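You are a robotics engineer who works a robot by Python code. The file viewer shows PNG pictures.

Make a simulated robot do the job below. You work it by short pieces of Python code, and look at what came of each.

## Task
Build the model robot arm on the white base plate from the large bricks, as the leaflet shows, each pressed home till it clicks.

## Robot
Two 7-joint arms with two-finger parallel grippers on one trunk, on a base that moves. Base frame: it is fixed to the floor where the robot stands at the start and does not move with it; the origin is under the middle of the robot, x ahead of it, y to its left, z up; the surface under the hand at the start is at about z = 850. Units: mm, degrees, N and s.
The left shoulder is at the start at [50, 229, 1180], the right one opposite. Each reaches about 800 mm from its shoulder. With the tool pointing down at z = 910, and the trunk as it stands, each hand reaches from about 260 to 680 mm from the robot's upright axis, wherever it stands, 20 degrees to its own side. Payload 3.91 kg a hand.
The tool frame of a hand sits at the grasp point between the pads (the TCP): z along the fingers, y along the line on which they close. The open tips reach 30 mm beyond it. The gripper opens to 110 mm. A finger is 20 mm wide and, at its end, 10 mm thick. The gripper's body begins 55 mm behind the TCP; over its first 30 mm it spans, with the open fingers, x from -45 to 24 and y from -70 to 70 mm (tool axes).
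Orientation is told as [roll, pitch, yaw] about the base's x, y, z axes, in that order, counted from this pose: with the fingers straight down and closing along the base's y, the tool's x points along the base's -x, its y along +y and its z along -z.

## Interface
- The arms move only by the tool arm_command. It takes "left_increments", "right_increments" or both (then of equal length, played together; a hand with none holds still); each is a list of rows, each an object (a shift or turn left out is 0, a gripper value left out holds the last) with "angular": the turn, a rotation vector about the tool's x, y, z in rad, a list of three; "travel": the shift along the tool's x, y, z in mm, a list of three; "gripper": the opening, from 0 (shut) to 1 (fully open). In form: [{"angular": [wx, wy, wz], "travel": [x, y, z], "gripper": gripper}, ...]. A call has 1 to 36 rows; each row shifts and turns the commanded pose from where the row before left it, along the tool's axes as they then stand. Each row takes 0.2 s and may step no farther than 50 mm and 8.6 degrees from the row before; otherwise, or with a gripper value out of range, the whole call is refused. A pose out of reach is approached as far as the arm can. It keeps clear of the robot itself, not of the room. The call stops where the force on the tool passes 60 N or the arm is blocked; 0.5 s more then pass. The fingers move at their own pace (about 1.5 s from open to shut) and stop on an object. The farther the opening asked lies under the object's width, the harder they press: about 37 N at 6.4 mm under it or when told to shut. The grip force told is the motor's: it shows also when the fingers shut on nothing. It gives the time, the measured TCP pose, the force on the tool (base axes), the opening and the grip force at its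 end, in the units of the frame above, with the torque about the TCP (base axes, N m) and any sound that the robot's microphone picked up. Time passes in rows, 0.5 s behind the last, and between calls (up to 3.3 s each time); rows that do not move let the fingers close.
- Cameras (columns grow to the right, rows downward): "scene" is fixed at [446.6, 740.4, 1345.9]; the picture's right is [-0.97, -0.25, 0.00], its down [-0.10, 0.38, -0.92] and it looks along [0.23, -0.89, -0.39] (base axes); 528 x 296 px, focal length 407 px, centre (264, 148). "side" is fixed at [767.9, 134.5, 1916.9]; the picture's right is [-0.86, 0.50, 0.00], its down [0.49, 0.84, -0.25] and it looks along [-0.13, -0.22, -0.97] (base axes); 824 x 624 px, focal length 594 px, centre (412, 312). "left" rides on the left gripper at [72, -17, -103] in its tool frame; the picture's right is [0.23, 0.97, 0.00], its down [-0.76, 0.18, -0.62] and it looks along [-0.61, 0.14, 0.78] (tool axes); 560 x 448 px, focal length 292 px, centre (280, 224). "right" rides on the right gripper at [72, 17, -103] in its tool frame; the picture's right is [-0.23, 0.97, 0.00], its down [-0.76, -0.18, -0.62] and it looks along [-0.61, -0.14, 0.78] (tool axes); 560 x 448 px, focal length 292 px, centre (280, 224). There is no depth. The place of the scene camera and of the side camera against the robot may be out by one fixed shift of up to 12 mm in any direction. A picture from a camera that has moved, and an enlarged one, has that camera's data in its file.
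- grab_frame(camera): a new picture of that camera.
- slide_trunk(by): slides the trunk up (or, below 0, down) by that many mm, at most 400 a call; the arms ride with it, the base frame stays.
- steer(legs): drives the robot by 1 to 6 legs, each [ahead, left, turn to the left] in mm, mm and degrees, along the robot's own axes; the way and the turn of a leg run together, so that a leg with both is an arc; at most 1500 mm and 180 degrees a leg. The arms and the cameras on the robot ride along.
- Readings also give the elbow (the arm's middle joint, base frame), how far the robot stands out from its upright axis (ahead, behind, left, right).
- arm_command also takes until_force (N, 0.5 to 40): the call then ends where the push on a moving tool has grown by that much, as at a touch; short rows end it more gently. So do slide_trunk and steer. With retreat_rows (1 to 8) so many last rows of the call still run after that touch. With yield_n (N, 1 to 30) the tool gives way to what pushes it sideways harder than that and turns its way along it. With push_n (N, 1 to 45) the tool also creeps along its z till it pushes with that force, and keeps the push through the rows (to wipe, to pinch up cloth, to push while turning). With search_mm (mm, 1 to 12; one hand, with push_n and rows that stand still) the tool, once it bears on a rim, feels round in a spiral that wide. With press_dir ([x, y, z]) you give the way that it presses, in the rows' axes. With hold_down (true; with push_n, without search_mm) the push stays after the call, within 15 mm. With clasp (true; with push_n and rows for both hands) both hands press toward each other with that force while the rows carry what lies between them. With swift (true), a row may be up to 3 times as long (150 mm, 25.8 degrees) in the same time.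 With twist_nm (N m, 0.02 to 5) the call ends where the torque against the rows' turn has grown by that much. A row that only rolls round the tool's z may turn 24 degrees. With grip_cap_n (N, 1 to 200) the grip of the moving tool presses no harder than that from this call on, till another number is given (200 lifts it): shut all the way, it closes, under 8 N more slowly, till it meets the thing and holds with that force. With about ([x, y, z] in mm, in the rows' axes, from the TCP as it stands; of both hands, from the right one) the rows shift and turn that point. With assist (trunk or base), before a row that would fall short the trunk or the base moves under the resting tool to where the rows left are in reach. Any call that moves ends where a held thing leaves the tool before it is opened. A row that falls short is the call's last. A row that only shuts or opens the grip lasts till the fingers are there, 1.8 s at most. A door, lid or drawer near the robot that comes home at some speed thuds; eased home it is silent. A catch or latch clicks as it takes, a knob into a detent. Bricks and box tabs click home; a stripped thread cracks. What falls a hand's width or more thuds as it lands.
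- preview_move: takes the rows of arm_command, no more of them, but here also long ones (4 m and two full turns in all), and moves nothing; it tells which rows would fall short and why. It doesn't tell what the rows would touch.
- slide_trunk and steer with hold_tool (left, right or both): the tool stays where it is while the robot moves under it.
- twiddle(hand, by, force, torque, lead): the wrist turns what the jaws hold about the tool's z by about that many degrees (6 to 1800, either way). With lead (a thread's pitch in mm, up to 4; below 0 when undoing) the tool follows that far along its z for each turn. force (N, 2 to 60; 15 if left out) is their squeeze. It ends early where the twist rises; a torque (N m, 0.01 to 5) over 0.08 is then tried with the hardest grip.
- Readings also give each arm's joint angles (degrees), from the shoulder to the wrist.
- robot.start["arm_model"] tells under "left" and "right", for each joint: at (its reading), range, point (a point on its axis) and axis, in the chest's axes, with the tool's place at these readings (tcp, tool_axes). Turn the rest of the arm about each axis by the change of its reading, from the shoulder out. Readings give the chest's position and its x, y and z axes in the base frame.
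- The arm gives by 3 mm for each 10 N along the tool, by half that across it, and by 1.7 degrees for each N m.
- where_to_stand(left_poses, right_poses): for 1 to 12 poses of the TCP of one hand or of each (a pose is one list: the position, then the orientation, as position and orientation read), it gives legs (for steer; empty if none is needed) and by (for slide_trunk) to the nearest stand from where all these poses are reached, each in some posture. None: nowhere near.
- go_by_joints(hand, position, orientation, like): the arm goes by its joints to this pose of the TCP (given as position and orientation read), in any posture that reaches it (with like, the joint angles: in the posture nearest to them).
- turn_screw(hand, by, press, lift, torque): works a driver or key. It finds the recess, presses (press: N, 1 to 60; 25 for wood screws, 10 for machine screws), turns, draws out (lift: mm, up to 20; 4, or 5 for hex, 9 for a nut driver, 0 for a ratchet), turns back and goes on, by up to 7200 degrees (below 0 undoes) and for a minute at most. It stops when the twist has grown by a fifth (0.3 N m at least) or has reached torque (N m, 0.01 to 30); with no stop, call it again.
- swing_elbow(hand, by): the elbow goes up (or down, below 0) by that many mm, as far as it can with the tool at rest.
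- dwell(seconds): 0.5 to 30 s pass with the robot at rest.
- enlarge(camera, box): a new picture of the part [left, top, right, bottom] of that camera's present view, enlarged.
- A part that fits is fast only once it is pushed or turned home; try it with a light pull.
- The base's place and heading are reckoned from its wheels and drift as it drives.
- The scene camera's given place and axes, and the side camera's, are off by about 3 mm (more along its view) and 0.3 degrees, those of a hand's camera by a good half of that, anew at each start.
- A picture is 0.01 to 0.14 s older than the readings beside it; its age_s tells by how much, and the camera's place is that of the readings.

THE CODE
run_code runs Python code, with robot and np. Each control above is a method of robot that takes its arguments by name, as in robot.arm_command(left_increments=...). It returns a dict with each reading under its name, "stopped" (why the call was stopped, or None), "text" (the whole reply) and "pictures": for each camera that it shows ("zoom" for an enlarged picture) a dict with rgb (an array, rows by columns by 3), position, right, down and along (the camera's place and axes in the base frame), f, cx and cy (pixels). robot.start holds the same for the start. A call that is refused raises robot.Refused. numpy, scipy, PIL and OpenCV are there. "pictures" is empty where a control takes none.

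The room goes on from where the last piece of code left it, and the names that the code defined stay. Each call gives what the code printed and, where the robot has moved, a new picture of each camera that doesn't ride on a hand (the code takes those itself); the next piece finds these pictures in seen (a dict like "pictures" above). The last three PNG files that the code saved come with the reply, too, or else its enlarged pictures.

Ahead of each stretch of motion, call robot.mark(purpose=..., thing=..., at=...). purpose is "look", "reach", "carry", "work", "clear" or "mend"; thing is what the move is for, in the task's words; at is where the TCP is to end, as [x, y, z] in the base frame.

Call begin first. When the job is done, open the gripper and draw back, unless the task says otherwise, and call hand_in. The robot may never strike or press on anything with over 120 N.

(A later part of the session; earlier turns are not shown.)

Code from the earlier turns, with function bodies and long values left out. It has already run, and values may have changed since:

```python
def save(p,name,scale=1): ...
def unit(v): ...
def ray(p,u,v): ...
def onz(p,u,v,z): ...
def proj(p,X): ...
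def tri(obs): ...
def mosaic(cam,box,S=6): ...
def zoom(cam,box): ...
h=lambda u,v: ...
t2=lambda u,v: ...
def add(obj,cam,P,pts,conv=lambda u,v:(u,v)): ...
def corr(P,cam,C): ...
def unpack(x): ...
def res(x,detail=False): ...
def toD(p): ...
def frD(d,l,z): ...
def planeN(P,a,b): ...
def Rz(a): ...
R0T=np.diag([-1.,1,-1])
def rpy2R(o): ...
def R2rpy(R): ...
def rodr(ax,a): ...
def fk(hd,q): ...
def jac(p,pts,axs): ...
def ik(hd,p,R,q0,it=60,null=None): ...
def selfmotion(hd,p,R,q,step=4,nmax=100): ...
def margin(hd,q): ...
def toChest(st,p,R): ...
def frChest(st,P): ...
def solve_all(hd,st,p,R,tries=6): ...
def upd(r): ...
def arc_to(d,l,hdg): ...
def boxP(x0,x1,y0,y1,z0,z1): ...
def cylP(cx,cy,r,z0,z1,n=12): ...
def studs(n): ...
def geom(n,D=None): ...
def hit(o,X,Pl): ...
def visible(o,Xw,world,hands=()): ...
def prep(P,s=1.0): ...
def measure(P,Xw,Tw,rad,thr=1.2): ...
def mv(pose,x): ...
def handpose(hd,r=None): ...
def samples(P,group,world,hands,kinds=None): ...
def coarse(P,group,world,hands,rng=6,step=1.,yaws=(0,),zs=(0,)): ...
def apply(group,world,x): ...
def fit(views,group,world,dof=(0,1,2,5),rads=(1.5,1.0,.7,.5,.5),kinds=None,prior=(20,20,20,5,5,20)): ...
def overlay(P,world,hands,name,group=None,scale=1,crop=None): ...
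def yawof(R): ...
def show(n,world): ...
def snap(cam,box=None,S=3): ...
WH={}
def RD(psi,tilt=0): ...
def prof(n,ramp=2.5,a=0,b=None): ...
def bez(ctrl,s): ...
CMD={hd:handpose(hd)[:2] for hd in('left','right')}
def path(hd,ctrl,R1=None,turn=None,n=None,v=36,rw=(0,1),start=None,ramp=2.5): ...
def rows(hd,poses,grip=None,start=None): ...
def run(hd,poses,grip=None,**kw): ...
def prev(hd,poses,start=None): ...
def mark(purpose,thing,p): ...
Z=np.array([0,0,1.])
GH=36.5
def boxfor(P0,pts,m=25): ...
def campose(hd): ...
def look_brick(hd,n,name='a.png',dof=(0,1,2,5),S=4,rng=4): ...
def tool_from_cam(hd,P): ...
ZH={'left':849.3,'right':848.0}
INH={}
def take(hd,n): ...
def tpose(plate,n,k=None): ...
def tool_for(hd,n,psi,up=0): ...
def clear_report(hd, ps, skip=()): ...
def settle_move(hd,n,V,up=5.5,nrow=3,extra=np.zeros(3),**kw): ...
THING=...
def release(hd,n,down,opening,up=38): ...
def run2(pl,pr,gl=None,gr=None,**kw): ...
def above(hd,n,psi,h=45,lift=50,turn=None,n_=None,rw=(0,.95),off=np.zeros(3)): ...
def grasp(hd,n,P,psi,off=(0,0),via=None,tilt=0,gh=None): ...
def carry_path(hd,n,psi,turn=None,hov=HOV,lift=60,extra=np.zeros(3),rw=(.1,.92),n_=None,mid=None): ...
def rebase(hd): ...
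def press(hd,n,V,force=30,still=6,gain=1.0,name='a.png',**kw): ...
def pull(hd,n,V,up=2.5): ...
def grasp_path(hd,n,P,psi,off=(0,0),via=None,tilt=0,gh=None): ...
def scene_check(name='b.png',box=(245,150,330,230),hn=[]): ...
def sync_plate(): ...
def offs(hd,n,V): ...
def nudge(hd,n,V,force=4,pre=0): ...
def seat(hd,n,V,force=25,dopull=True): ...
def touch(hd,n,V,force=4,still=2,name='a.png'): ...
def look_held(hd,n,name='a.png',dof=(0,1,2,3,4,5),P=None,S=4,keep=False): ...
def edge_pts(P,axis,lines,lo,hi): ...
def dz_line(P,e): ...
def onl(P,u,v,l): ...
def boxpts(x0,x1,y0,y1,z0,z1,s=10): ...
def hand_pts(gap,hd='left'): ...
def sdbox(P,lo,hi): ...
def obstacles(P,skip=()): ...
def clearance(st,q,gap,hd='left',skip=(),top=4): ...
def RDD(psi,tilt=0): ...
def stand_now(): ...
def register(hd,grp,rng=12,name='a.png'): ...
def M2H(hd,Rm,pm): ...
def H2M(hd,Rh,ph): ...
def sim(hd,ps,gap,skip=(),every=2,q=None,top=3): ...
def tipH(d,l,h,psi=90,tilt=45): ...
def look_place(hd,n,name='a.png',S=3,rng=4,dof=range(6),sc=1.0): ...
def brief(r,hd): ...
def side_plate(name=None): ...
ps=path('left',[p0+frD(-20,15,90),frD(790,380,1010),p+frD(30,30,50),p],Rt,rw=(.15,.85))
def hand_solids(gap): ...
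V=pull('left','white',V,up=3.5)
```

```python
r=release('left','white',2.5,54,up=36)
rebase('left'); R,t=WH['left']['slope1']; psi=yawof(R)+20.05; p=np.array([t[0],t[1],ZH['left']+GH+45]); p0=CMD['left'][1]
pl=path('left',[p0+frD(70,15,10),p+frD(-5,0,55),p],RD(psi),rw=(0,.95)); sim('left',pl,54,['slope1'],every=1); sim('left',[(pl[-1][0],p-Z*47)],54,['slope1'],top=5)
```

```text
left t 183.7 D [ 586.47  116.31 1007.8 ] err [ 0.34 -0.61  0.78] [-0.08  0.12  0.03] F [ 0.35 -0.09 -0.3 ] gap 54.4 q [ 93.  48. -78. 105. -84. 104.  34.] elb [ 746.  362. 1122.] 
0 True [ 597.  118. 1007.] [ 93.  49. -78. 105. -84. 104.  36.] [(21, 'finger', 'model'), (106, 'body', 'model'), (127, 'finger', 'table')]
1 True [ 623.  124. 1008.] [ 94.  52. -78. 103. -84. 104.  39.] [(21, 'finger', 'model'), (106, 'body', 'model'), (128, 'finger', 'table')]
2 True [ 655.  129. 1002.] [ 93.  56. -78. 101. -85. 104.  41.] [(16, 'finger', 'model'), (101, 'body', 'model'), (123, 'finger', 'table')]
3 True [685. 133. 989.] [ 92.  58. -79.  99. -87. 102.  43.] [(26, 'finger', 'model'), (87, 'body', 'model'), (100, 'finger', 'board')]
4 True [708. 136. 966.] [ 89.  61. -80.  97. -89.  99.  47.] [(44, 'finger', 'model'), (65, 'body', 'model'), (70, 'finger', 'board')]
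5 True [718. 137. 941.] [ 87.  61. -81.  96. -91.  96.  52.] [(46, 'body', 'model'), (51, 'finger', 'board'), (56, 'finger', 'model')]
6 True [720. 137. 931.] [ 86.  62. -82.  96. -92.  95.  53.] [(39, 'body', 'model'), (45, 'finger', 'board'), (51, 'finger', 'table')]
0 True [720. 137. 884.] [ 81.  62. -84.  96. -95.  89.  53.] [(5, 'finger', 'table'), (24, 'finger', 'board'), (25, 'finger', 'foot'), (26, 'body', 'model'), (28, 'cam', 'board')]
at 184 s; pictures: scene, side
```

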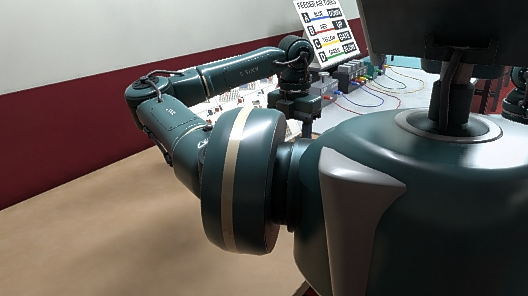

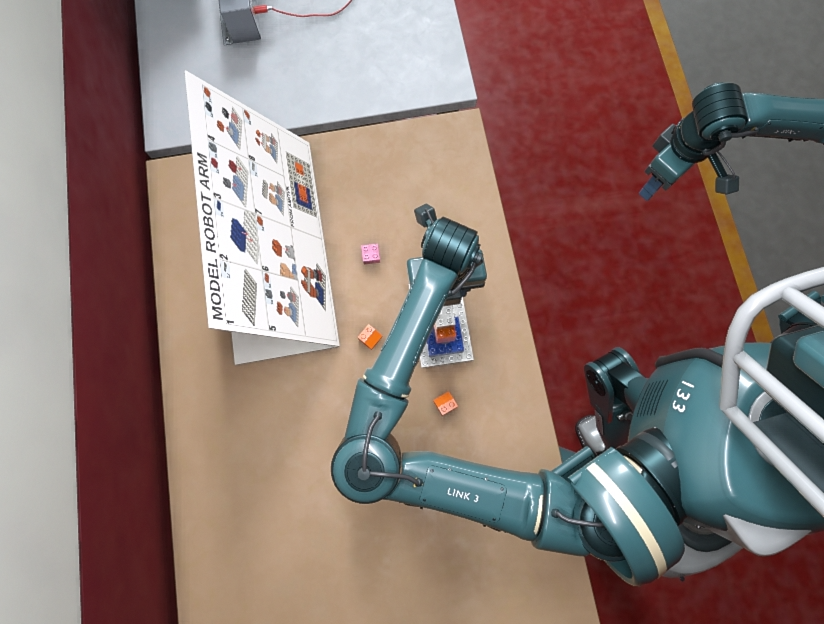

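```python
mark('reach',THING['slope1'],pl[-1][1]); r=run('left',pl)
P=look_brick('left','slope1',rng=6)
pl,gl=grasp_path('left','slope1',P,131,off=(-2.5,0),gh=35.5); pl=pl[:-2]
mark('reach',THING['slope1'],pl[-1][1]); r=run('left',pl,gl)
look_held('left','slope1','b.png',S=5)
sync_plate(); rebase('left')
Rt,p=tool_for('left','slope1',88,12); p0=CMD['left'][1]; print(toD(p),yawof(Rt@R0T)+20.05)
ps=path('left',[p0+frD(0,0,120),p0*[1,1,0]+frD(-20,0,1040),p+frD(15,0,35),p],Rt,rw=(.2,.9),v=30); sim('left',ps,32,['slope1'],every=1); prev('left',ps)
```

```text
left t 185.5 D [718.01 140.9  929.6 ] err [-1.65  4.02 -1.5 ] [ 0.07 -0.08  0.25] F [-0.1   0.28  0.6 ] gap 54.4 q [ 84.  62. -80.  97. -92.  95.  54.] elb [ 764.  437. 1094.] 
4.5 {'n': 200, 'med': 0.48, 'd': array([ 0.6 , -0.14,  0.55,  0.  ,  0.  , -0.  ])} slope1 D[718.99 137.55 850.15] yaw 130.60 up [0. 0.] moved [-0.67  0.67  0.55]
left t 187.5 D [717.94 133.21 886.5 ] err [-3.92  2.32 -1.39] [ 0.13 -0.15  0.03] F [ 0.75  0.27 -0.7 ] gap 30.4 q [ 80.  61. -83.  95. -95.  89.  53.] elb [ 765.  426. 1083.] 
held {'n': 180, 'med': 0.45, 'd': array([-0.51,  0.46, -1.03, -0.22, -0.19, -0.05])} in tool [-3.28  0.79 36.52] slope1 D[717.96 135.67 848.86] yaw 130.48 up [-0.4  -0.06]
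side 2751 0.52 plate D[586.08 136.8  847.08] yaw 88.42 up [0. 0.]
plate shift [-0.28 -0.57  0.  ] -0.08
[ 588.67  143.88 1000.38] 87.58211920884997
0 True [721. 134. 894.] [ 81.  61. -83.  95. -94.  90.  52.] [(14, 'finger', 'table'), (27, 'body', 'model'), (31, 'finger', 'foot')]
1 True [720. 134. 915.] [ 83.  61. -82.  95. -93.  92.  53.] [(29, 'body', 'model'), (35, 'finger', 'table'), (43, 'finger', 'board')]
2 True [718. 134. 941.] [ 86.  61. -81.  96. -91.  96.  51.] [(46, 'body', 'model'), (57, 'finger', 'board'), (60, 'cam', 'board')]
3 True [713. 134. 967.] [ 88.  60. -79.  96. -90.  99.  46.] [(58, 'finger', 'model'), (68, 'body', 'model'), (74, 'finger', 'board')]
4 True [703. 135. 992.] [ 91.  59. -78.  97. -88. 102.  41.] [(54, 'finger', 'model'), (90, 'body', 'model'), (94, 'body', 'board')]
5 True [ 686.  136. 1012.] [ 93.  58. -77.  98. -86. 105.  38.] [(45, 'finger', 'model'), (110, 'body', 'model'), (118, 'body', 'board')]
6 True [ 662.  138. 1023.] [ 94.  57. -76. 101. -84. 106.  36.] [(39, 'finger', 'model'), (121, 'body', 'model'), (143, 'finger', 'table')]
7 True [ 636.  140. 1025.] [ 94.  55. -76. 105. -83. 106.  35.] [(38, 'finger', 'model'), (123, 'body', 'model'), (145, 'finger', 'table')]
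8 True [ 611.  142. 1019.] [ 94.  54. -76. 108. -82. 105.  34.] [(32, 'finger', 'model'), (117, 'body', 'model'), (139, 'finger', 'table')]
9 True [ 593.  144. 1007.] [ 92.  53. -77. 111. -83. 104.  35.] [(21, 'finger', 'model'), (106, 'body', 'model'), (128, 'finger', 'table')]
10 True [ 589.  144. 1000.] [ 92.  52. -77. 111. -83. 103.  35.] [(14, 'finger', 'model'), (99, 'body', 'model'), (121, 'finger', 'table')]
preview 11 every row is in reach
at 188 s; pictures: scene, side, a.png, b.png
```

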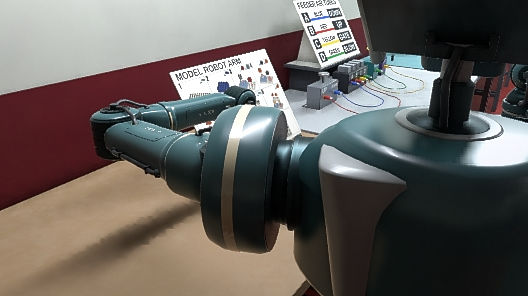

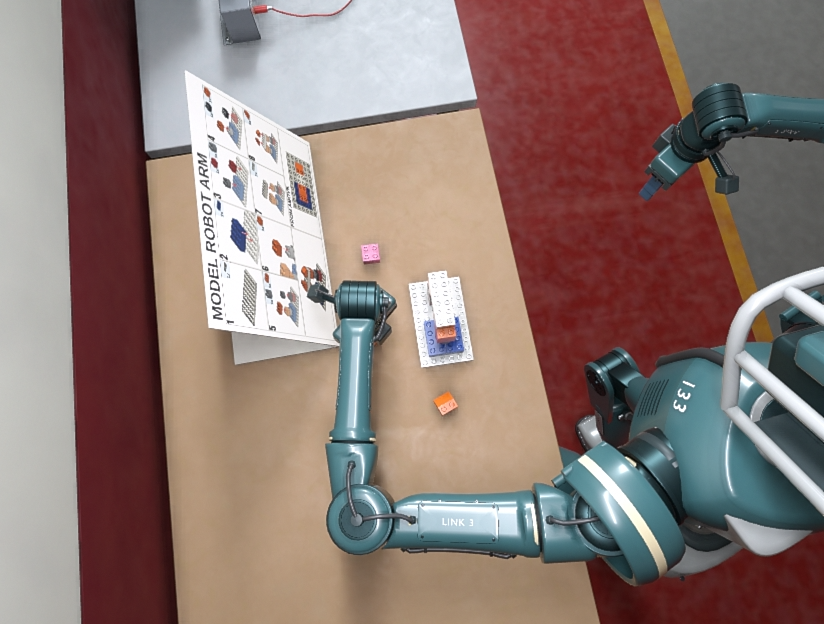

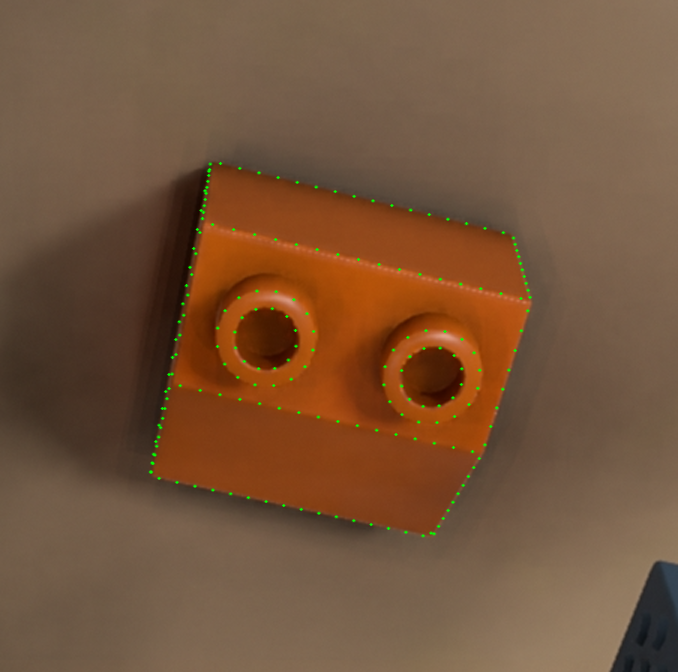

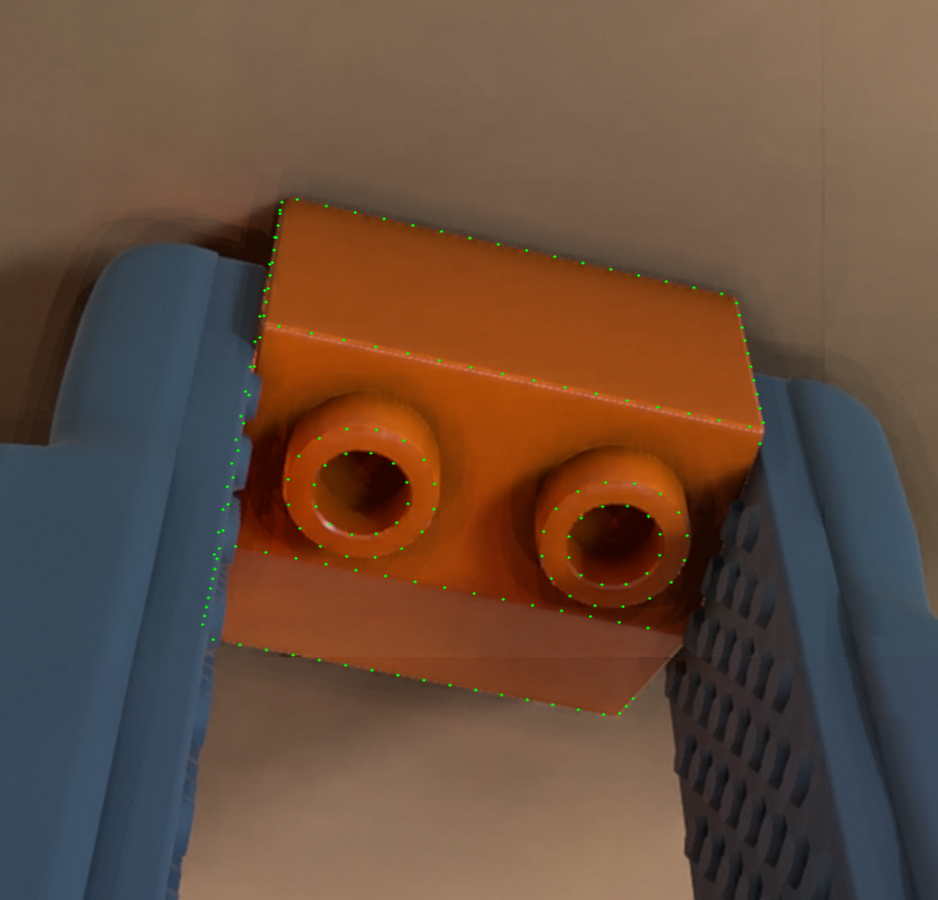

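```python
mark('carry',THING['slope1'],ps[-1][1]); r=run('left',ps)
V=look_place('left','slope1',rng=6,sc=1.2)
```

```text
left t 190.2 D [ 587.63  143.46 1002.9 ] err [-1.04 -0.42  2.52] [ 0.03  0.   -0.03] F [-0.16 -1.02 -0.2 ] gap 30.4 q [ 92.  52. -77. 111. -83. 104.  36.] elb [ 749.  384. 1121.] 
held as before; refit differs [-0.16  0.19  0.39]
work 6.0 1121 0.55 plate D[587.46 131.39 849.26] yaw 87.45 up [-0.1   0.14] moved [ 0.18  0.01 -0.34]
>> held minus target (plate axes) [-1.64 -0.97 14.35] yaw -0.03 tilt [-0.09 -0.05]
at 190 s; pictures: scene, side, a.png
```

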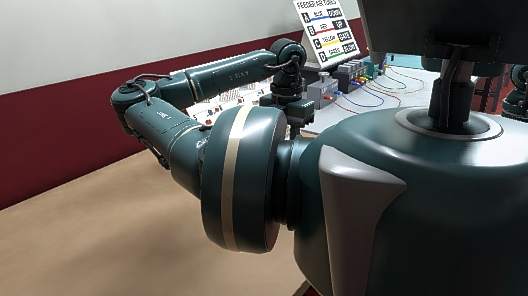

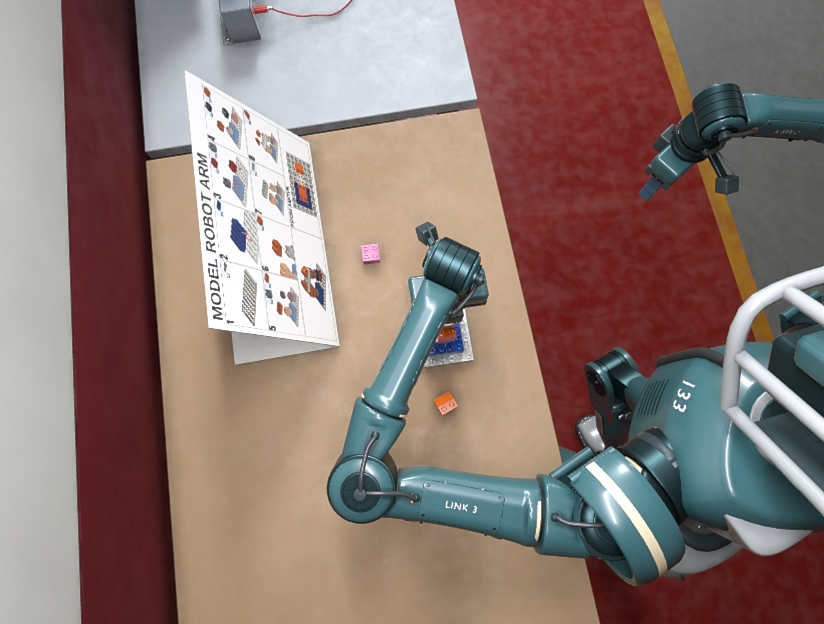

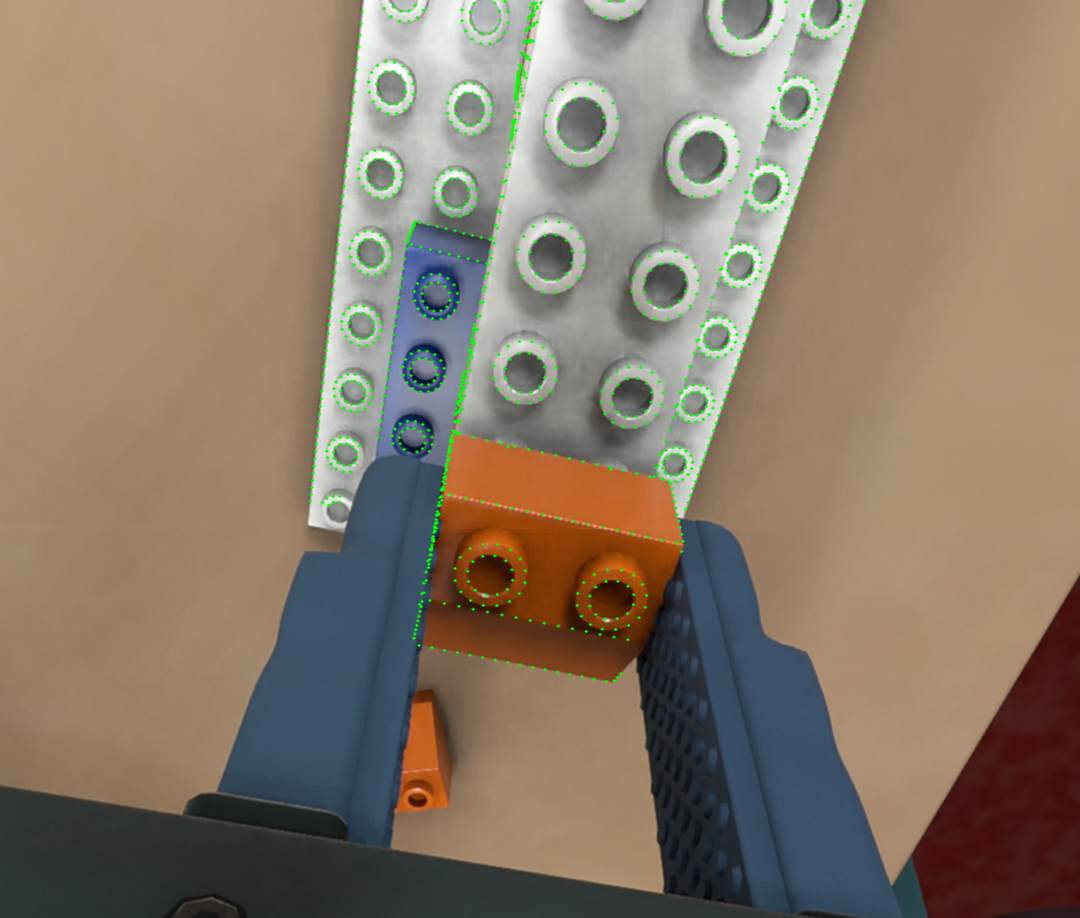

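```python
look_held('left','slope1',None,S=5); V=look_place('left','slope1',rng=2,name=None)
r,V=seat('left','slope1',V,force=24,dopull=False)
if 'click' in r['text']: V=pull('left','slope1',V,up=3.5)
```

```text
held {'n': 186, 'med': 0.45, 'd': array([-0.15,  0.16, -0.25,  0.25,  0.41,  0.33])} in tool [-3.37  0.98 36.77] slope1 D[588.66 146.09 965.61] yaw 87.75 up [ 0.41 -0.04]
held as before; refit differs [-0.06 -0.01  0.13]
work 5.9 1153 0.57 plate D[587.46 131.39 849.27] yaw 87.44 up [-0.09  0.14] moved [ 0.   -0.    0.01]
>> held minus target (plate axes) [-1.54 -0.75 14.09] yaw 0.31 tilt [-0.16 -0.51]
left t 191.2 D [587.91 144.73 992.1 ] err [ 0.02 -0.68 -1.2 ] [-0.27  0.02 -0.23] F [0.2  0.92 6.7 ] gap 30.4 q [ 91.  53. -77. 112. -84. 102.  35.] elb [ 752.  386. 1116.] 
held as before; refit differs [-0.01  0.03  0.07]
work 5.4 1090 0.57 plate D[586.44 131.63 850.95] yaw 87.48 up [-0.12  0.21] moved [-1.01  0.25  1.68]
>> held minus target (plate axes) [-0.03 -0.01  3.27] yaw 0.01 tilt [-0.03 -0.51]
left t 192.6 D [587.41 144.65 989.3 ] err [-0.35  0.11 -1.09] [-0.48 -0.17 -0.23] F [ 1.01  1.33 25.9 ] gap 30.4 q [ 90.  53. -77. 112. -85. 102.  35.] elb [ 753.  386. 1114.] 
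   > heard: click
moment [0.25, -0.13, 0.01]
held as before; refit differs [-0.12  0.05  0.18]
work 5.0 1115 0.59 plate D[586.46 131.48 849.45] yaw 87.37 up [-0.13  0.14] moved [ 0.02 -0.16 -1.5 ]
>> held minus target (plate axes) [-0.05 -0.02  0.06] yaw -0.01 tilt [ 0.15 -0.37]
left t 193.6 D [586.42 145.89 991.3 ] err [-1.26  1.6  -0.73] [-0.07  0.01 -0.13] F [-0.63 -1.19 -0.7 ] gap 30.4 q [ 90.  53. -77. 112. -84. 102.  35.] elb [ 753.  386. 1115.] 
held as before; refit differs [-0.12  0.04  0.19]
work 4.8 1114 0.6 plate D[586.4  132.33 851.89] yaw 87.23 up [ 0.14 -0.16] moved [-0.06  0.85  2.44]
>> held minus target (plate axes) [-0.06 -0.04  0.15] yaw -0.03 tilt [ 0.04 -0.36]
plate rose 2.4
at 194 s; pictures: scene, side, a.png
```

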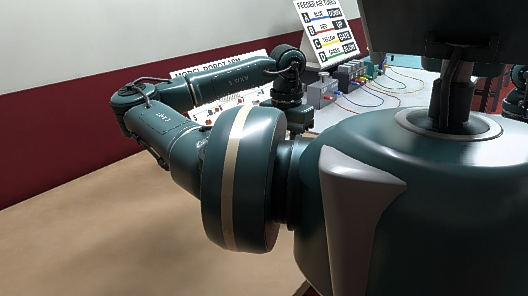

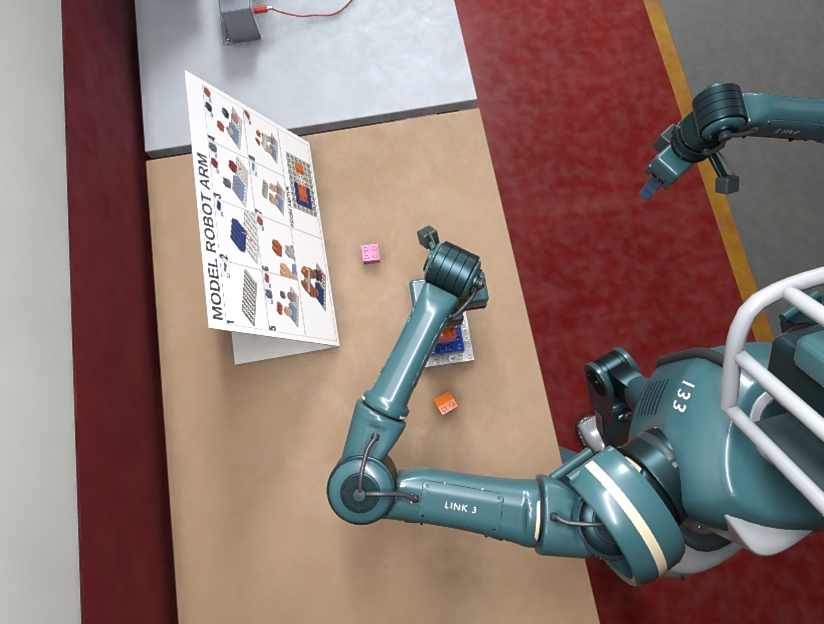

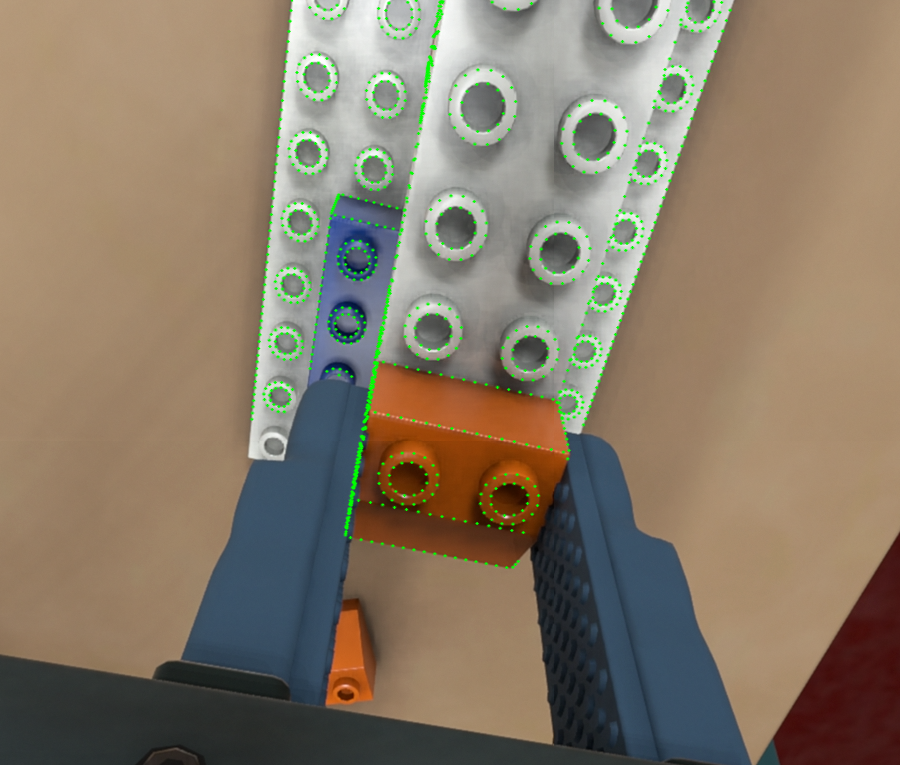

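```python
r=release('left','slope1',2.2,54,up=36)
rebase('left'); R,t=WH['left']['slope2']; psi=yawof(R)+20.05+180; p=np.array([t[0],t[1],ZH['left']+GH+45]); p0=CMD['left'][1]
pl=path('left',[p0+frD(15,80,10),p+frD(0,0,70),p],RD(psi),rw=(0,.95),v=30); sim('left',pl,54,['slope2'],every=1); sim('left',[(pl[-1][0],p-Z*47)],54,['slope2'],top=5)
prev('left',pl+path('left',[p-Z*47],start=pl[-1],n=4))
```

```text
left t 195.5 D [ 586.39  143.64 1025.2 ] err [-1.29 -0.65 -0.63] [-0.07  0.11 -0.12] F [ 0.1  -0.28  0.2 ] gap 54.4 q [ 97.  52. -78. 110. -80. 104.  35.] elb [ 751.  383. 1139.] 
0 True [ 589.  151. 1026.] [ 97.  53. -78. 111. -80. 104.  37.] [(20, 'finger', 'model'), (105, 'body', 'model'), (131, 'flange', 'model')]
1 True [ 593.  172. 1026.] [ 97.  57. -78. 115. -78. 105.  40.] [(21, 'finger', 'model'), (106, 'body', 'model'), (132, 'flange', 'model')]
2 True [ 598.  199. 1024.] [ 97.  62. -77. 120. -77. 104.  43.] [(18, 'finger', 'model'), (103, 'body', 'model'), (129, 'flange', 'model')]
3 True [ 602.  224. 1017.] [ 97.  67. -77. 125. -77. 104.  46.] [(15, 'finger', 'model'), (96, 'body', 'model'), (124, 'cam', 'model')]
4 True [ 605.  247. 1004.] [ 95.  72. -78. 130. -77. 102.  48.] [(31, 'finger', 'model'), (84, 'body', 'model'), (111, 'cam', 'model')]
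5 True [607. 265. 985.] [ 93.  77. -79. 134. -79. 100.  49.] [(45, 'finger', 'model'), (69, 'body', 'model'), (92, 'cam', 'model')]
6 True [609. 277. 961.] [ 90.  80. -81. 137. -83.  96.  51.] [(51, 'body', 'model'), (54, 'finger', 'model'), (68, 'cam', 'model')]
7 True [609. 280. 939.] [ 88.  81. -83. 138. -87.  93.  53.] [(37, 'body', 'model'), (48, 'cam', 'model'), (56, 'finger', 'model')]
8 True [609. 280. 931.] [ 87.  81. -84. 138. -88.  92.  53.] [(33, 'body', 'model'), (40, 'cam', 'model'), (51, 'finger', 'table')]
0 True [609. 280. 884.] [ 80.  81. -88. 137. -97.  86.  53.] [(4, 'finger', 'table'), (11, 'cam', 'model'), (32, 'body', 'model'), (44, 'flange', 'model'), (56, 'finger', 'model')]
preview 13 every row is in reach
at 196 s; pictures: scene, side
```

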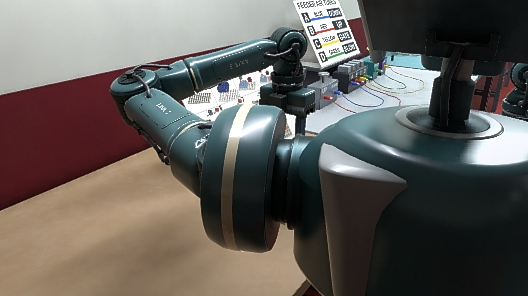

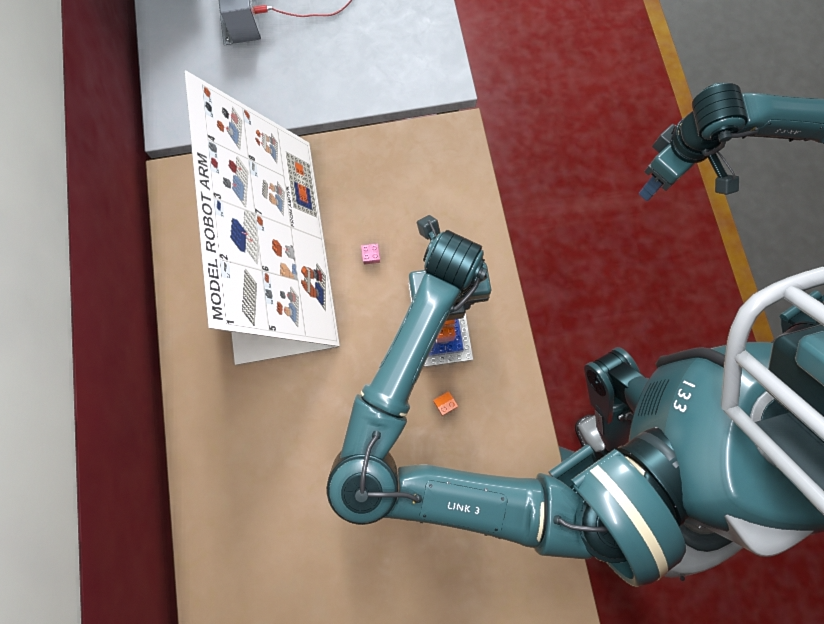

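```python
mark('reach',THING['slope2'],pl[-1][1]); r=run('left',pl)
P=look_brick('left','slope2',rng=6)
pl,gl=grasp_path('left','slope2',P,109,off=(-2.5,0),gh=35.5); pl=pl[:-2]
mark('reach',THING['slope2'],pl[-1][1]); r=run('left',pl,gl)
look_held('left','slope2','b.png',S=5)
rebase('left')
Rt,p=tool_for('left','slope2',88,12); p0=CMD['left'][1]; print(toD(p),yawof(Rt@R0T)+20.05)
ps=path('left',[p0+frD(5,0,150),p0*[1,1,0]+frD(15,-40,1070),p+frD(0,15,60),p],Rt,rw=(.25,.9),v=30); sim('left',ps,32,['slope2'],every=1); prev('left',ps)
```

```text
left t 197.7 D [608.56 284.16 930.6 ] err [-0.75  3.66 -0.5 ] [-0.16 -0.16 -0.06] F [ 0.65 -0.61  0.1 ] gap 54.4 q [ 85.  82. -82. 139. -88.  92.  54.] elb [ 764.  539. 1105.] 
5.6 {'n': 193, 'med': 0.38, 'd': array([ 0.14, -0.03,  0.14,  0.  ,  0.  ,  0.  ])} slope2 D[608.52 280.17 849.74] yaw -71.39 up [0. 0.] moved [-0.8  -0.32  0.14]
left t 199.8 D [608.04 282.37 884.8 ] err [ 0.32  1.45 -0.57] [-0.19 -0.06 -0.14] F [0.75 0.27 0.4 ] gap 30.4 q [ 78.  81. -86. 138. -97.  86.  54.] elb [ 767.  539. 1097.] 
held {'n': 180, 'med': 0.56, 'd': array([ 0.02, -0.04, -0.32, -0.6 ,  0.63,  0.6 ])} in tool [ 1.07  1.03 35.82] slope2 D[608.12 280.15 849.49] yaw -71.01 up [0.22 0.93]
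[585.1   84.63 999.58] 86.63386640471683
0 True [609. 282. 894.] [ 79.  81. -85. 138. -95.  87.  53.] [(11, 'cam', 'model'), (14, 'finger', 'table'), (33, 'body', 'model')]
1 True [610. 281. 916.] [ 82.  81. -83. 138. -91.  90.  53.] [(26, 'cam', 'model'), (32, 'body', 'model'), (36, 'finger', 'table')]
2 True [611. 278. 943.] [ 85.  81. -80. 137. -86.  94.  53.] [(37, 'body', 'model'), (52, 'cam', 'model'), (58, 'finger', 'model')]
3 True [612. 273. 969.] [ 89.  79. -77. 135. -82.  98.  54.] [(53, 'finger', 'model'), (55, 'body', 'model'), (78, 'cam', 'model')]
4 True [613. 264. 995.] [ 92.  76. -75. 133. -78. 102.  52.] [(46, 'finger', 'model'), (76, 'body', 'model'), (102, 'cam', 'model')]
5 True [ 612.  249. 1018.] [ 94.  72. -73. 129. -76. 105.  50.] [(36, 'finger', 'model'), (97, 'body', 'model'), (125, 'cam', 'model')]
6 True [ 611.  228. 1035.] [ 96.  67. -73. 124. -75. 108.  48.] [(32, 'finger', 'model'), (114, 'body', 'model'), (141, 'cam', 'model')]
7 True [ 607.  203. 1044.] [ 96.  62. -73. 119. -76. 109.  45.] [(38, 'finger', 'model'), (123, 'body', 'model'), (150, 'flange', 'model')]
8 True [ 603.  177. 1047.] [ 96.  57. -73. 114. -77. 109.  42.] [(41, 'finger', 'model'), (126, 'body', 'model'), (153, 'flange', 'model')]
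9 True [ 598.  150. 1045.] [ 96.  53. -74. 109. -79. 109.  39.] [(39, 'finger', 'model'), (124, 'body', 'model'), (150, 'flange', 'model')]
10 True [ 593.  124. 1038.] [ 95.  48. -75. 104. -82. 108.  35.] [(32, 'finger', 'model'), (116, 'body', 'model'), (143, 'flange', 'model')]
11 True [ 588.  101. 1024.] [ 94.  45. -77. 100. -84. 106.  32.] [(18, 'finger', 'model'), (103, 'body', 'model'), (129, 'flange', 'model')]
12 True [ 585.   88. 1007.] [ 93.  43. -78.  98. -86. 104.  30.] [(1, 'finger', 'model'), (86, 'body', 'model'), (113, 'flange', 'model')]
13 True [ 585.   85. 1000.] [ 92.  43. -78.  98. -87. 104.  30.] [(-6, 'finger', 'model'), (78, 'body', 'model'), (105, 'flange', 'model')]
preview 14 every row is in reach
at 200 s; pictures: scene, side, a.png, b.png
```

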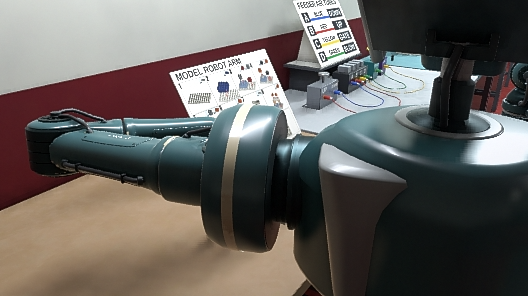

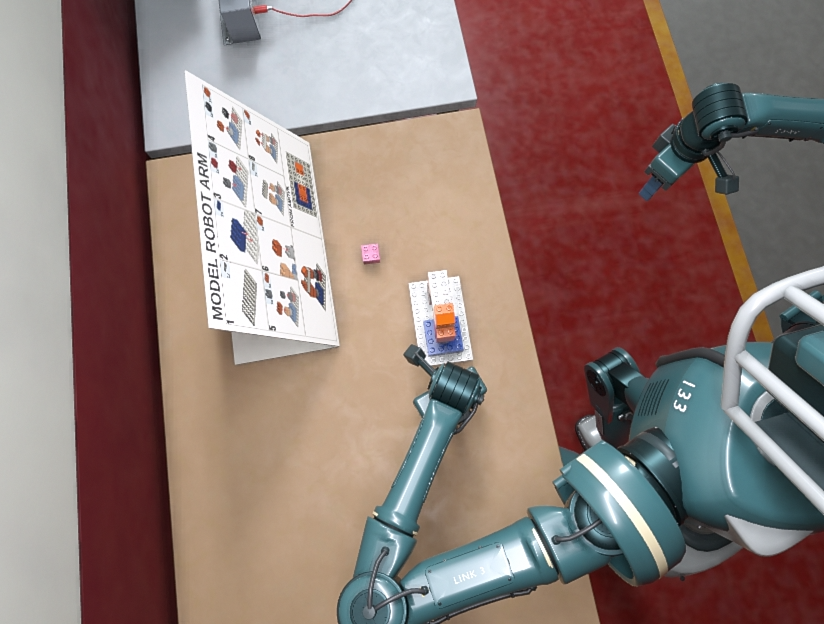

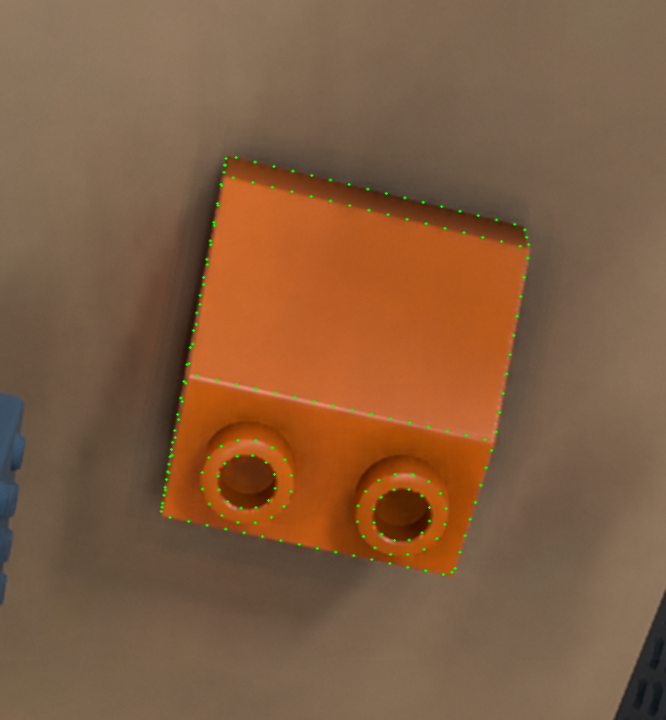

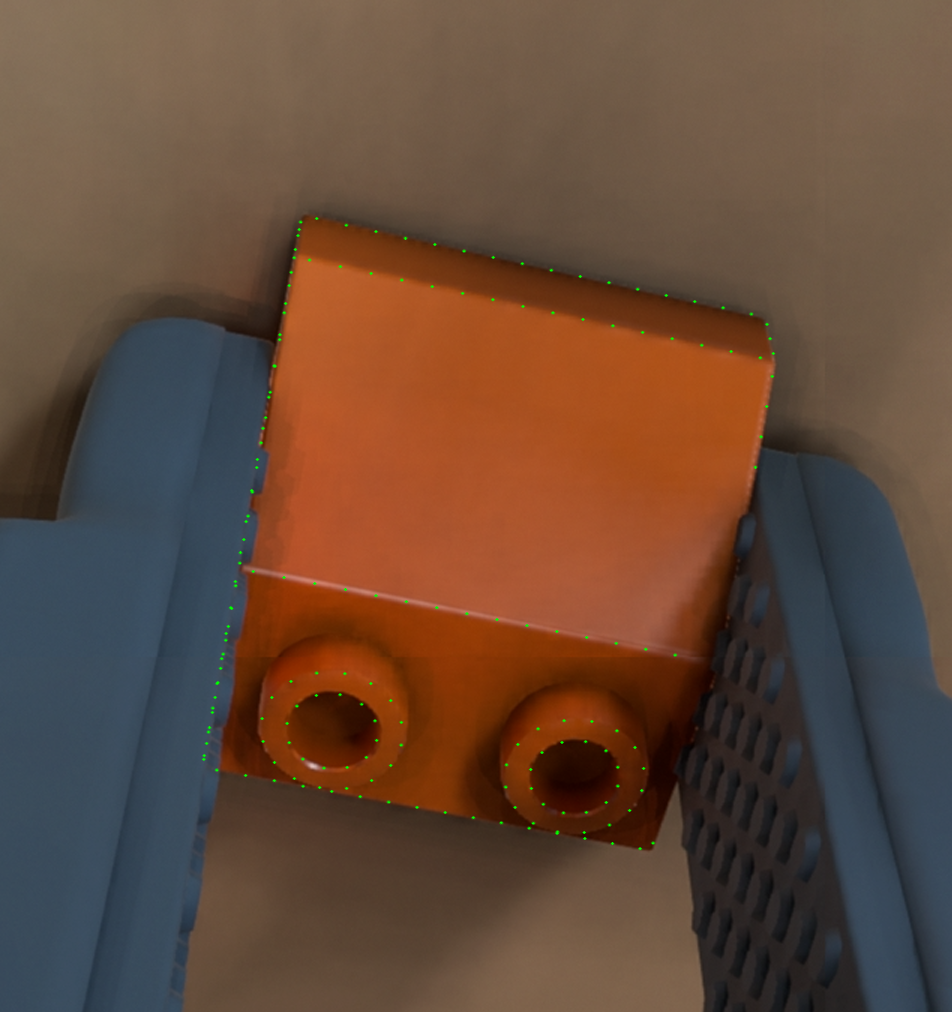

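```python
import inspect
print(len(ps))
for R_,p_ in ps:
    print(np.round(toD(p_),1), np.round(R_[:,2],3))
print(INH['left'])
```

```text
14
[608.9 281.5 893.7] [ 0. -0. -1.]
[609.8 280.8 915.7] [ 0. -0. -1.]
[610.9 278.5 942.8] [ 0. -0. -1.]
[612.  273.5 969.5] [ 0. -0. -1.]
[612.7 264.4 995.1] [ 0.  0. -1.]
[ 612.5  249.5 1017.7] [ 0.  0. -1.]
[ 610.7  228.4 1034.6] [ 0.  0. -1.]
[ 607.4  203.3 1044.2] [ 0.01  0.01 -1.  ]
[ 602.9  176.7 1047.3] [ 0.01  0.01 -1.  ]
[ 597.9  150.1 1044.9] [ 0.01  0.01 -1.  ]
[ 592.7  124.5 1037.5] [ 0.01  0.01 -1.  ]
[ 587.9  101.4 1024.2] [ 0.01  0.01 -1.  ]
[ 585.4   87.5 1007.4] [ 0.01  0.01 -1.  ]
[585.1  84.6 999.6] [ 0.01  0.01 -1.  ]
(array([[ 1.  , -0.01, -0.01],
       [-0.01, -1.  , -0.01],
       [-0.01,  0.01, -1.  ]]), array([ 1.07,  1.03, 35.82]))
at 200 s; pictures: none, as the robot has not moved
```

```python
R_end,p_end=ps[-1]
print(np.round(R_end,4), np.round(RD(87.3),4), np.round(CMD['left'][0],4))
Rl,tl=INH['left']
pl=WH['left']['plate']; pl=(Rz(yawof(pl[0])),pl[1])
Rtg,ttg=tpose(pl,'slope2')
print('target',toD(ttg),yawof(Rtg))
Ru=RD(87.3)
print('brick yaw with upright tool',yawof(Ru@Rl), 'old', yawof(R_end@Rl))
p=ttg+Z*12-Ru@tl
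print(toD(p),toD(p_end))
p0=CMD['left'][1]
ps2=path('left',[p0+frD(5,0,150), p0*[1,1,0]+frD(15,-40,1070), p+frD(0,15,60), p],Ru,rw=(.25,.9),v=30)
for R_,p_ in ps2: print(np.round(toD(p_),1), round(yawof(R_),1))
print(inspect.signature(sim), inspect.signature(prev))
```

```text
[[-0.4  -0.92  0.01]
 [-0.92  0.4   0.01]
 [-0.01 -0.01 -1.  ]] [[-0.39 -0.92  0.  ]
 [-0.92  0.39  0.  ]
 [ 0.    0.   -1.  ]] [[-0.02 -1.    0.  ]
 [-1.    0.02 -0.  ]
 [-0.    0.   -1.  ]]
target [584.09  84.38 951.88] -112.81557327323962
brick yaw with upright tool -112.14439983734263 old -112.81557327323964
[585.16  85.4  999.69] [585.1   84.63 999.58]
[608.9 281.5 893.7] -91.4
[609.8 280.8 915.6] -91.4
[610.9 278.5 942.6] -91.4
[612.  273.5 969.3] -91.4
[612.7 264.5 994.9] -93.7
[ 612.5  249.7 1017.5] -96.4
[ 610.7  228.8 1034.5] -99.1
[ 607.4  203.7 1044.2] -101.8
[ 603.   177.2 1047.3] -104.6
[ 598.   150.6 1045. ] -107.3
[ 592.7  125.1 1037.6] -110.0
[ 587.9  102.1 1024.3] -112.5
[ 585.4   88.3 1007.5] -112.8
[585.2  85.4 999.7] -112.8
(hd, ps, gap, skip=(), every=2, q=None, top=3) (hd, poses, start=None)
at 200 s; pictures: none, as the robot has not moved
```

```python
print(prev('left',ps2))
mark('carry',THING['slope2'],ps2[-1][1]); r=run('left',ps2)
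look_held('left','slope2','b.png',S=5)
V=look_place('left','slope2',rng=6)
```

```text
preview 14 every row is in reach
None
left t 203.0 D [ 585.7   87.5 1000.8] err [0.54 2.1  1.11] [-0.3   0.01 -0.05] F [-0.09 -0.03 -0.4 ] gap 30.4 q [ 96.  44. -83.  99. -84. 100.  31.] elb [ 733.  342. 1135.] 
held {'n': 180, 'med': 0.68, 'd': array([-0.02,  0.16, -0.13,  0.69, -0.16, -0.15])} in tool [ 0.93  1.11 35.94] slope2 D[584.42  85.45 964.37] yaw -92.36 up [ 0.77 -0.05]
held as before; refit differs [-0.03 -0.    0.16]
work 4.6 1360 0.55 plate D[586.49 130.69 849.55] yaw 87.16 up [-0.07  0.16] moved [ 0.09 -1.64 -0.05]
>> held minus target (plate axes) [ 2.4  -0.33 12.42] yaw 0.48 tilt [-0.17 -0.84]
at 203 s; pictures: scene, side, b.png, a.png
```

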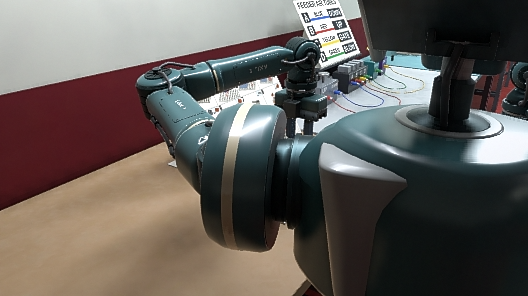

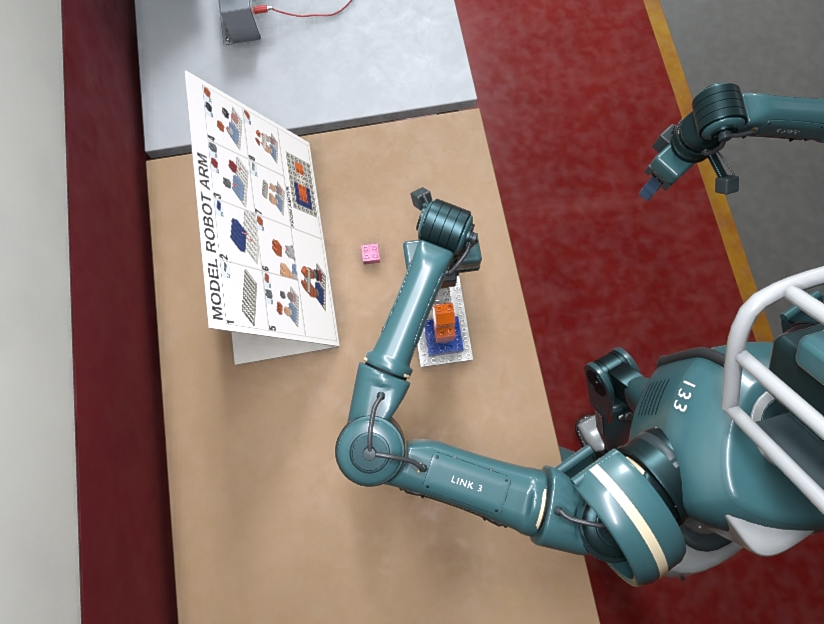

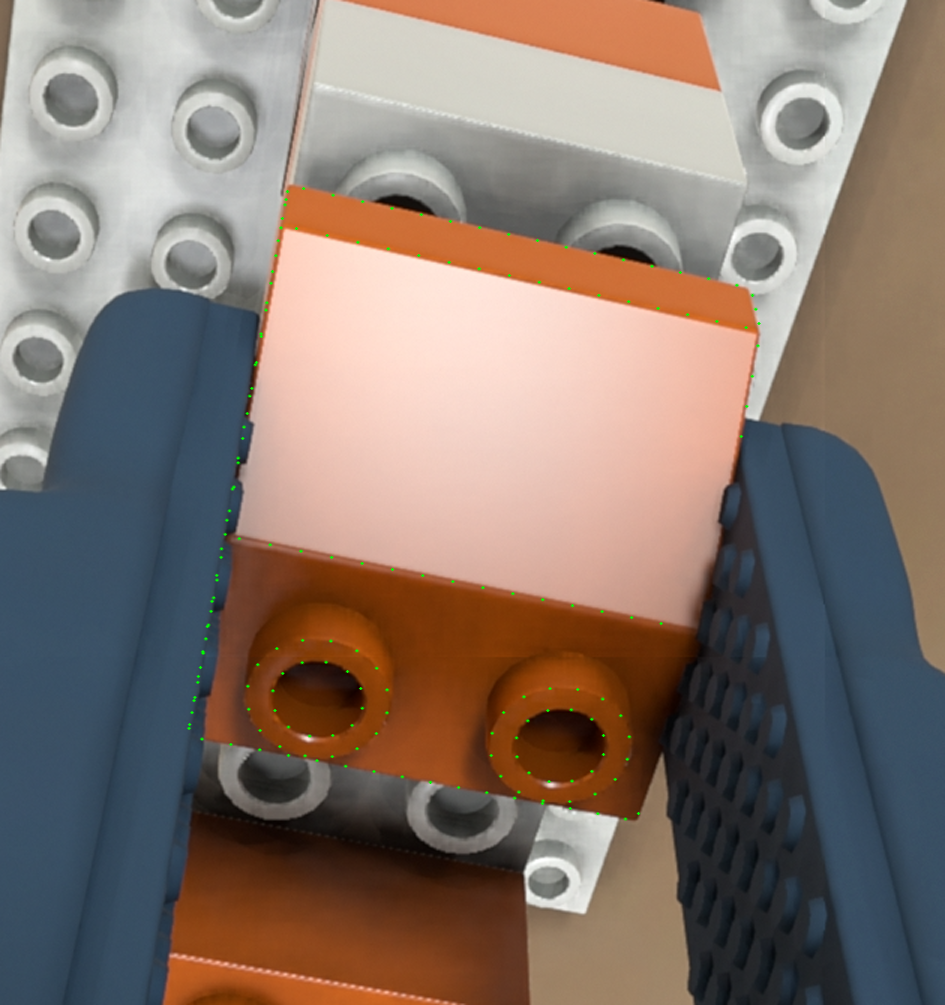

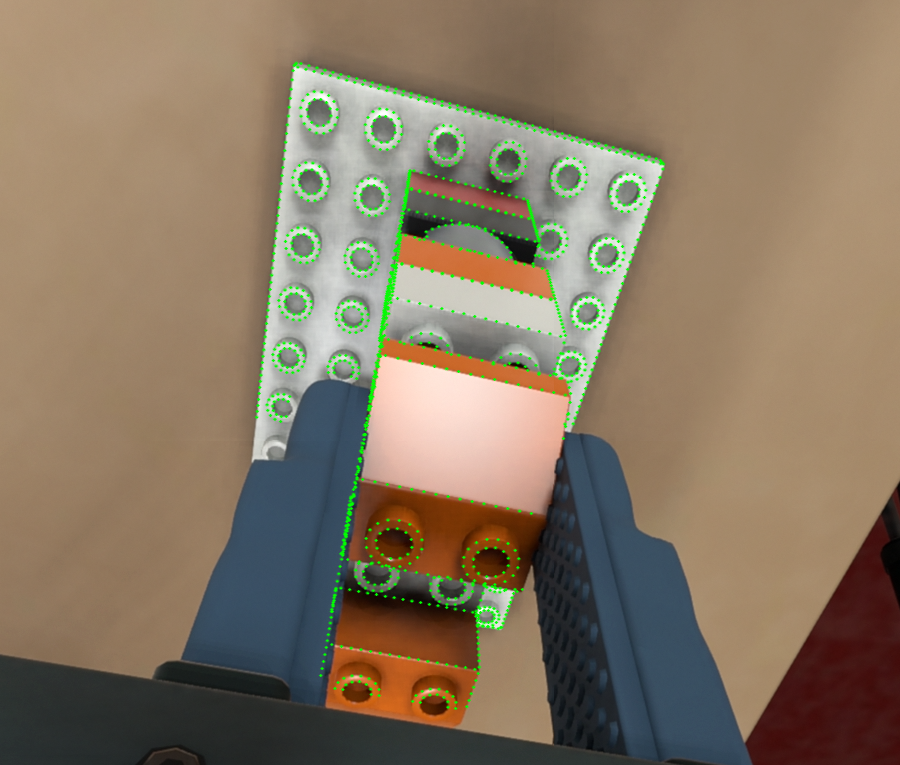

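```python
r,V=seat('left','slope2',V,force=24,dopull=False)
print(r['text'][:900])
if 'click' in r['text']:
    V=pull('left','slope2',V,up=3.5)
```

```text
left t 204.0 D [584.79  84.73 991.  ] err [ 0.15  1.74 -3.27] [-0.3   0.02  0.43] F [0.38 0.14 4.  ] gap 30.4 q [ 95.  44. -84.  99. -85.  99.  31.] elb [ 734.  347. 1134.] 
held as before; refit differs [-0.    0.01  0.11]
work 6.0 1230 0.54 plate D[586.63 130.8  848.83] yaw 87.03 up [-0.08  0.14] moved [ 0.14  0.1  -0.72]
>> held minus target (plate axes) [0.01 0.28 3.35] yaw 0.49 tilt [-0.08 -0.82]
left t 205.4 D [583.74  84.98 987.9 ] err [-1.14  0.88 -0.93] [-0.3  -0.08  0.23] F [ 1.9   1.22 24.6 ] gap 30.4 q [ 94.  44. -84.  99. -86.  98.  31.] elb [ 733.  344. 1128.] 
   > heard: click
moment [0.22, -0.16, -0.04]
held as before; refit differs [-0.25  0.06  0.33]
work 5.1 1218 0.54 plate D[587.1  130.39 848.71] yaw 87.03 up [-0.15  0.11] moved [ 0.47 -0.41 -0.12]
>> held minus target (plate axes) [-0.03  0.26  0.02] yaw 0.51 tilt [ 0.12 -0.64]
t: 205.4
left_position: [577.5, -120.3, 987.9]
left_orientation: [-0.1, 0.3, 67.0]
left_contact_force: [2.2, 0.5, 24.6]
left_mean force: [1.48, 0.5, 17.4]
left_moment: [0.22, -0.16, -0.04]
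left_finger_gap: 30.4
left_grasp_force: 37.1
left_joint angles: [94.3, 43.8, -83.9, 99.0, -85.7, 98.2, 30.8]
left_elbow: [806.7, 71.9, 1128.5]
right_position: [160.5, -68.5, 995.6]
right_orientation: [0.2, -0.2, -78.5]
right_contact_force: [-0.1, 0.2, 0.2]
right_mean force: [-0.04, 0.25, -0.01]
right_moment: [0.02, -0.01, 0.02]
right_finger_gap: 52.4
right_grasp_force: 0.1
right_joint angles: [89.2, 53.6, -75.0, 114.6, -84.2, 102.9, -128.0]
right_elbow: [-87.9, 77.6, 1115.7]
left joints allow a turn about the tool's z of: [200.0, -140.0]
trunk travel left (down, up): [-329.0, 174.0]
robot x, y, heading: [366.5, 342.7, -88.0]
stands out: [567.0, 295.0, 493.0, 534.0]
chest position: [366.1, 343.4, 1112.3
left t 206.6 D [582.71  85.77 988.6 ] err [-2.39  2.07 -1.93] [-0.19  0.11  0.43] F [ 1.21 -0.41 -0.9 ] gap 30.4 q [ 94.  44. -84.  99. -85.  98.  31.] elb [ 734.  342. 1135.] 
held as before; refit differs [-0.24  0.06  0.3 ]
work 5.6 1218 0.53 plate D[585.48 131.22 849.79] yaw 87.11 up [0.08 0.19] moved [-1.62  0.83  1.08]
>> held minus target (plate axes) [-0.01  0.27  0.03] yaw 0.5 tilt [-0.12 -0.72]
plate rose 1.1
at 207 s; pictures: scene, side, a.png
```

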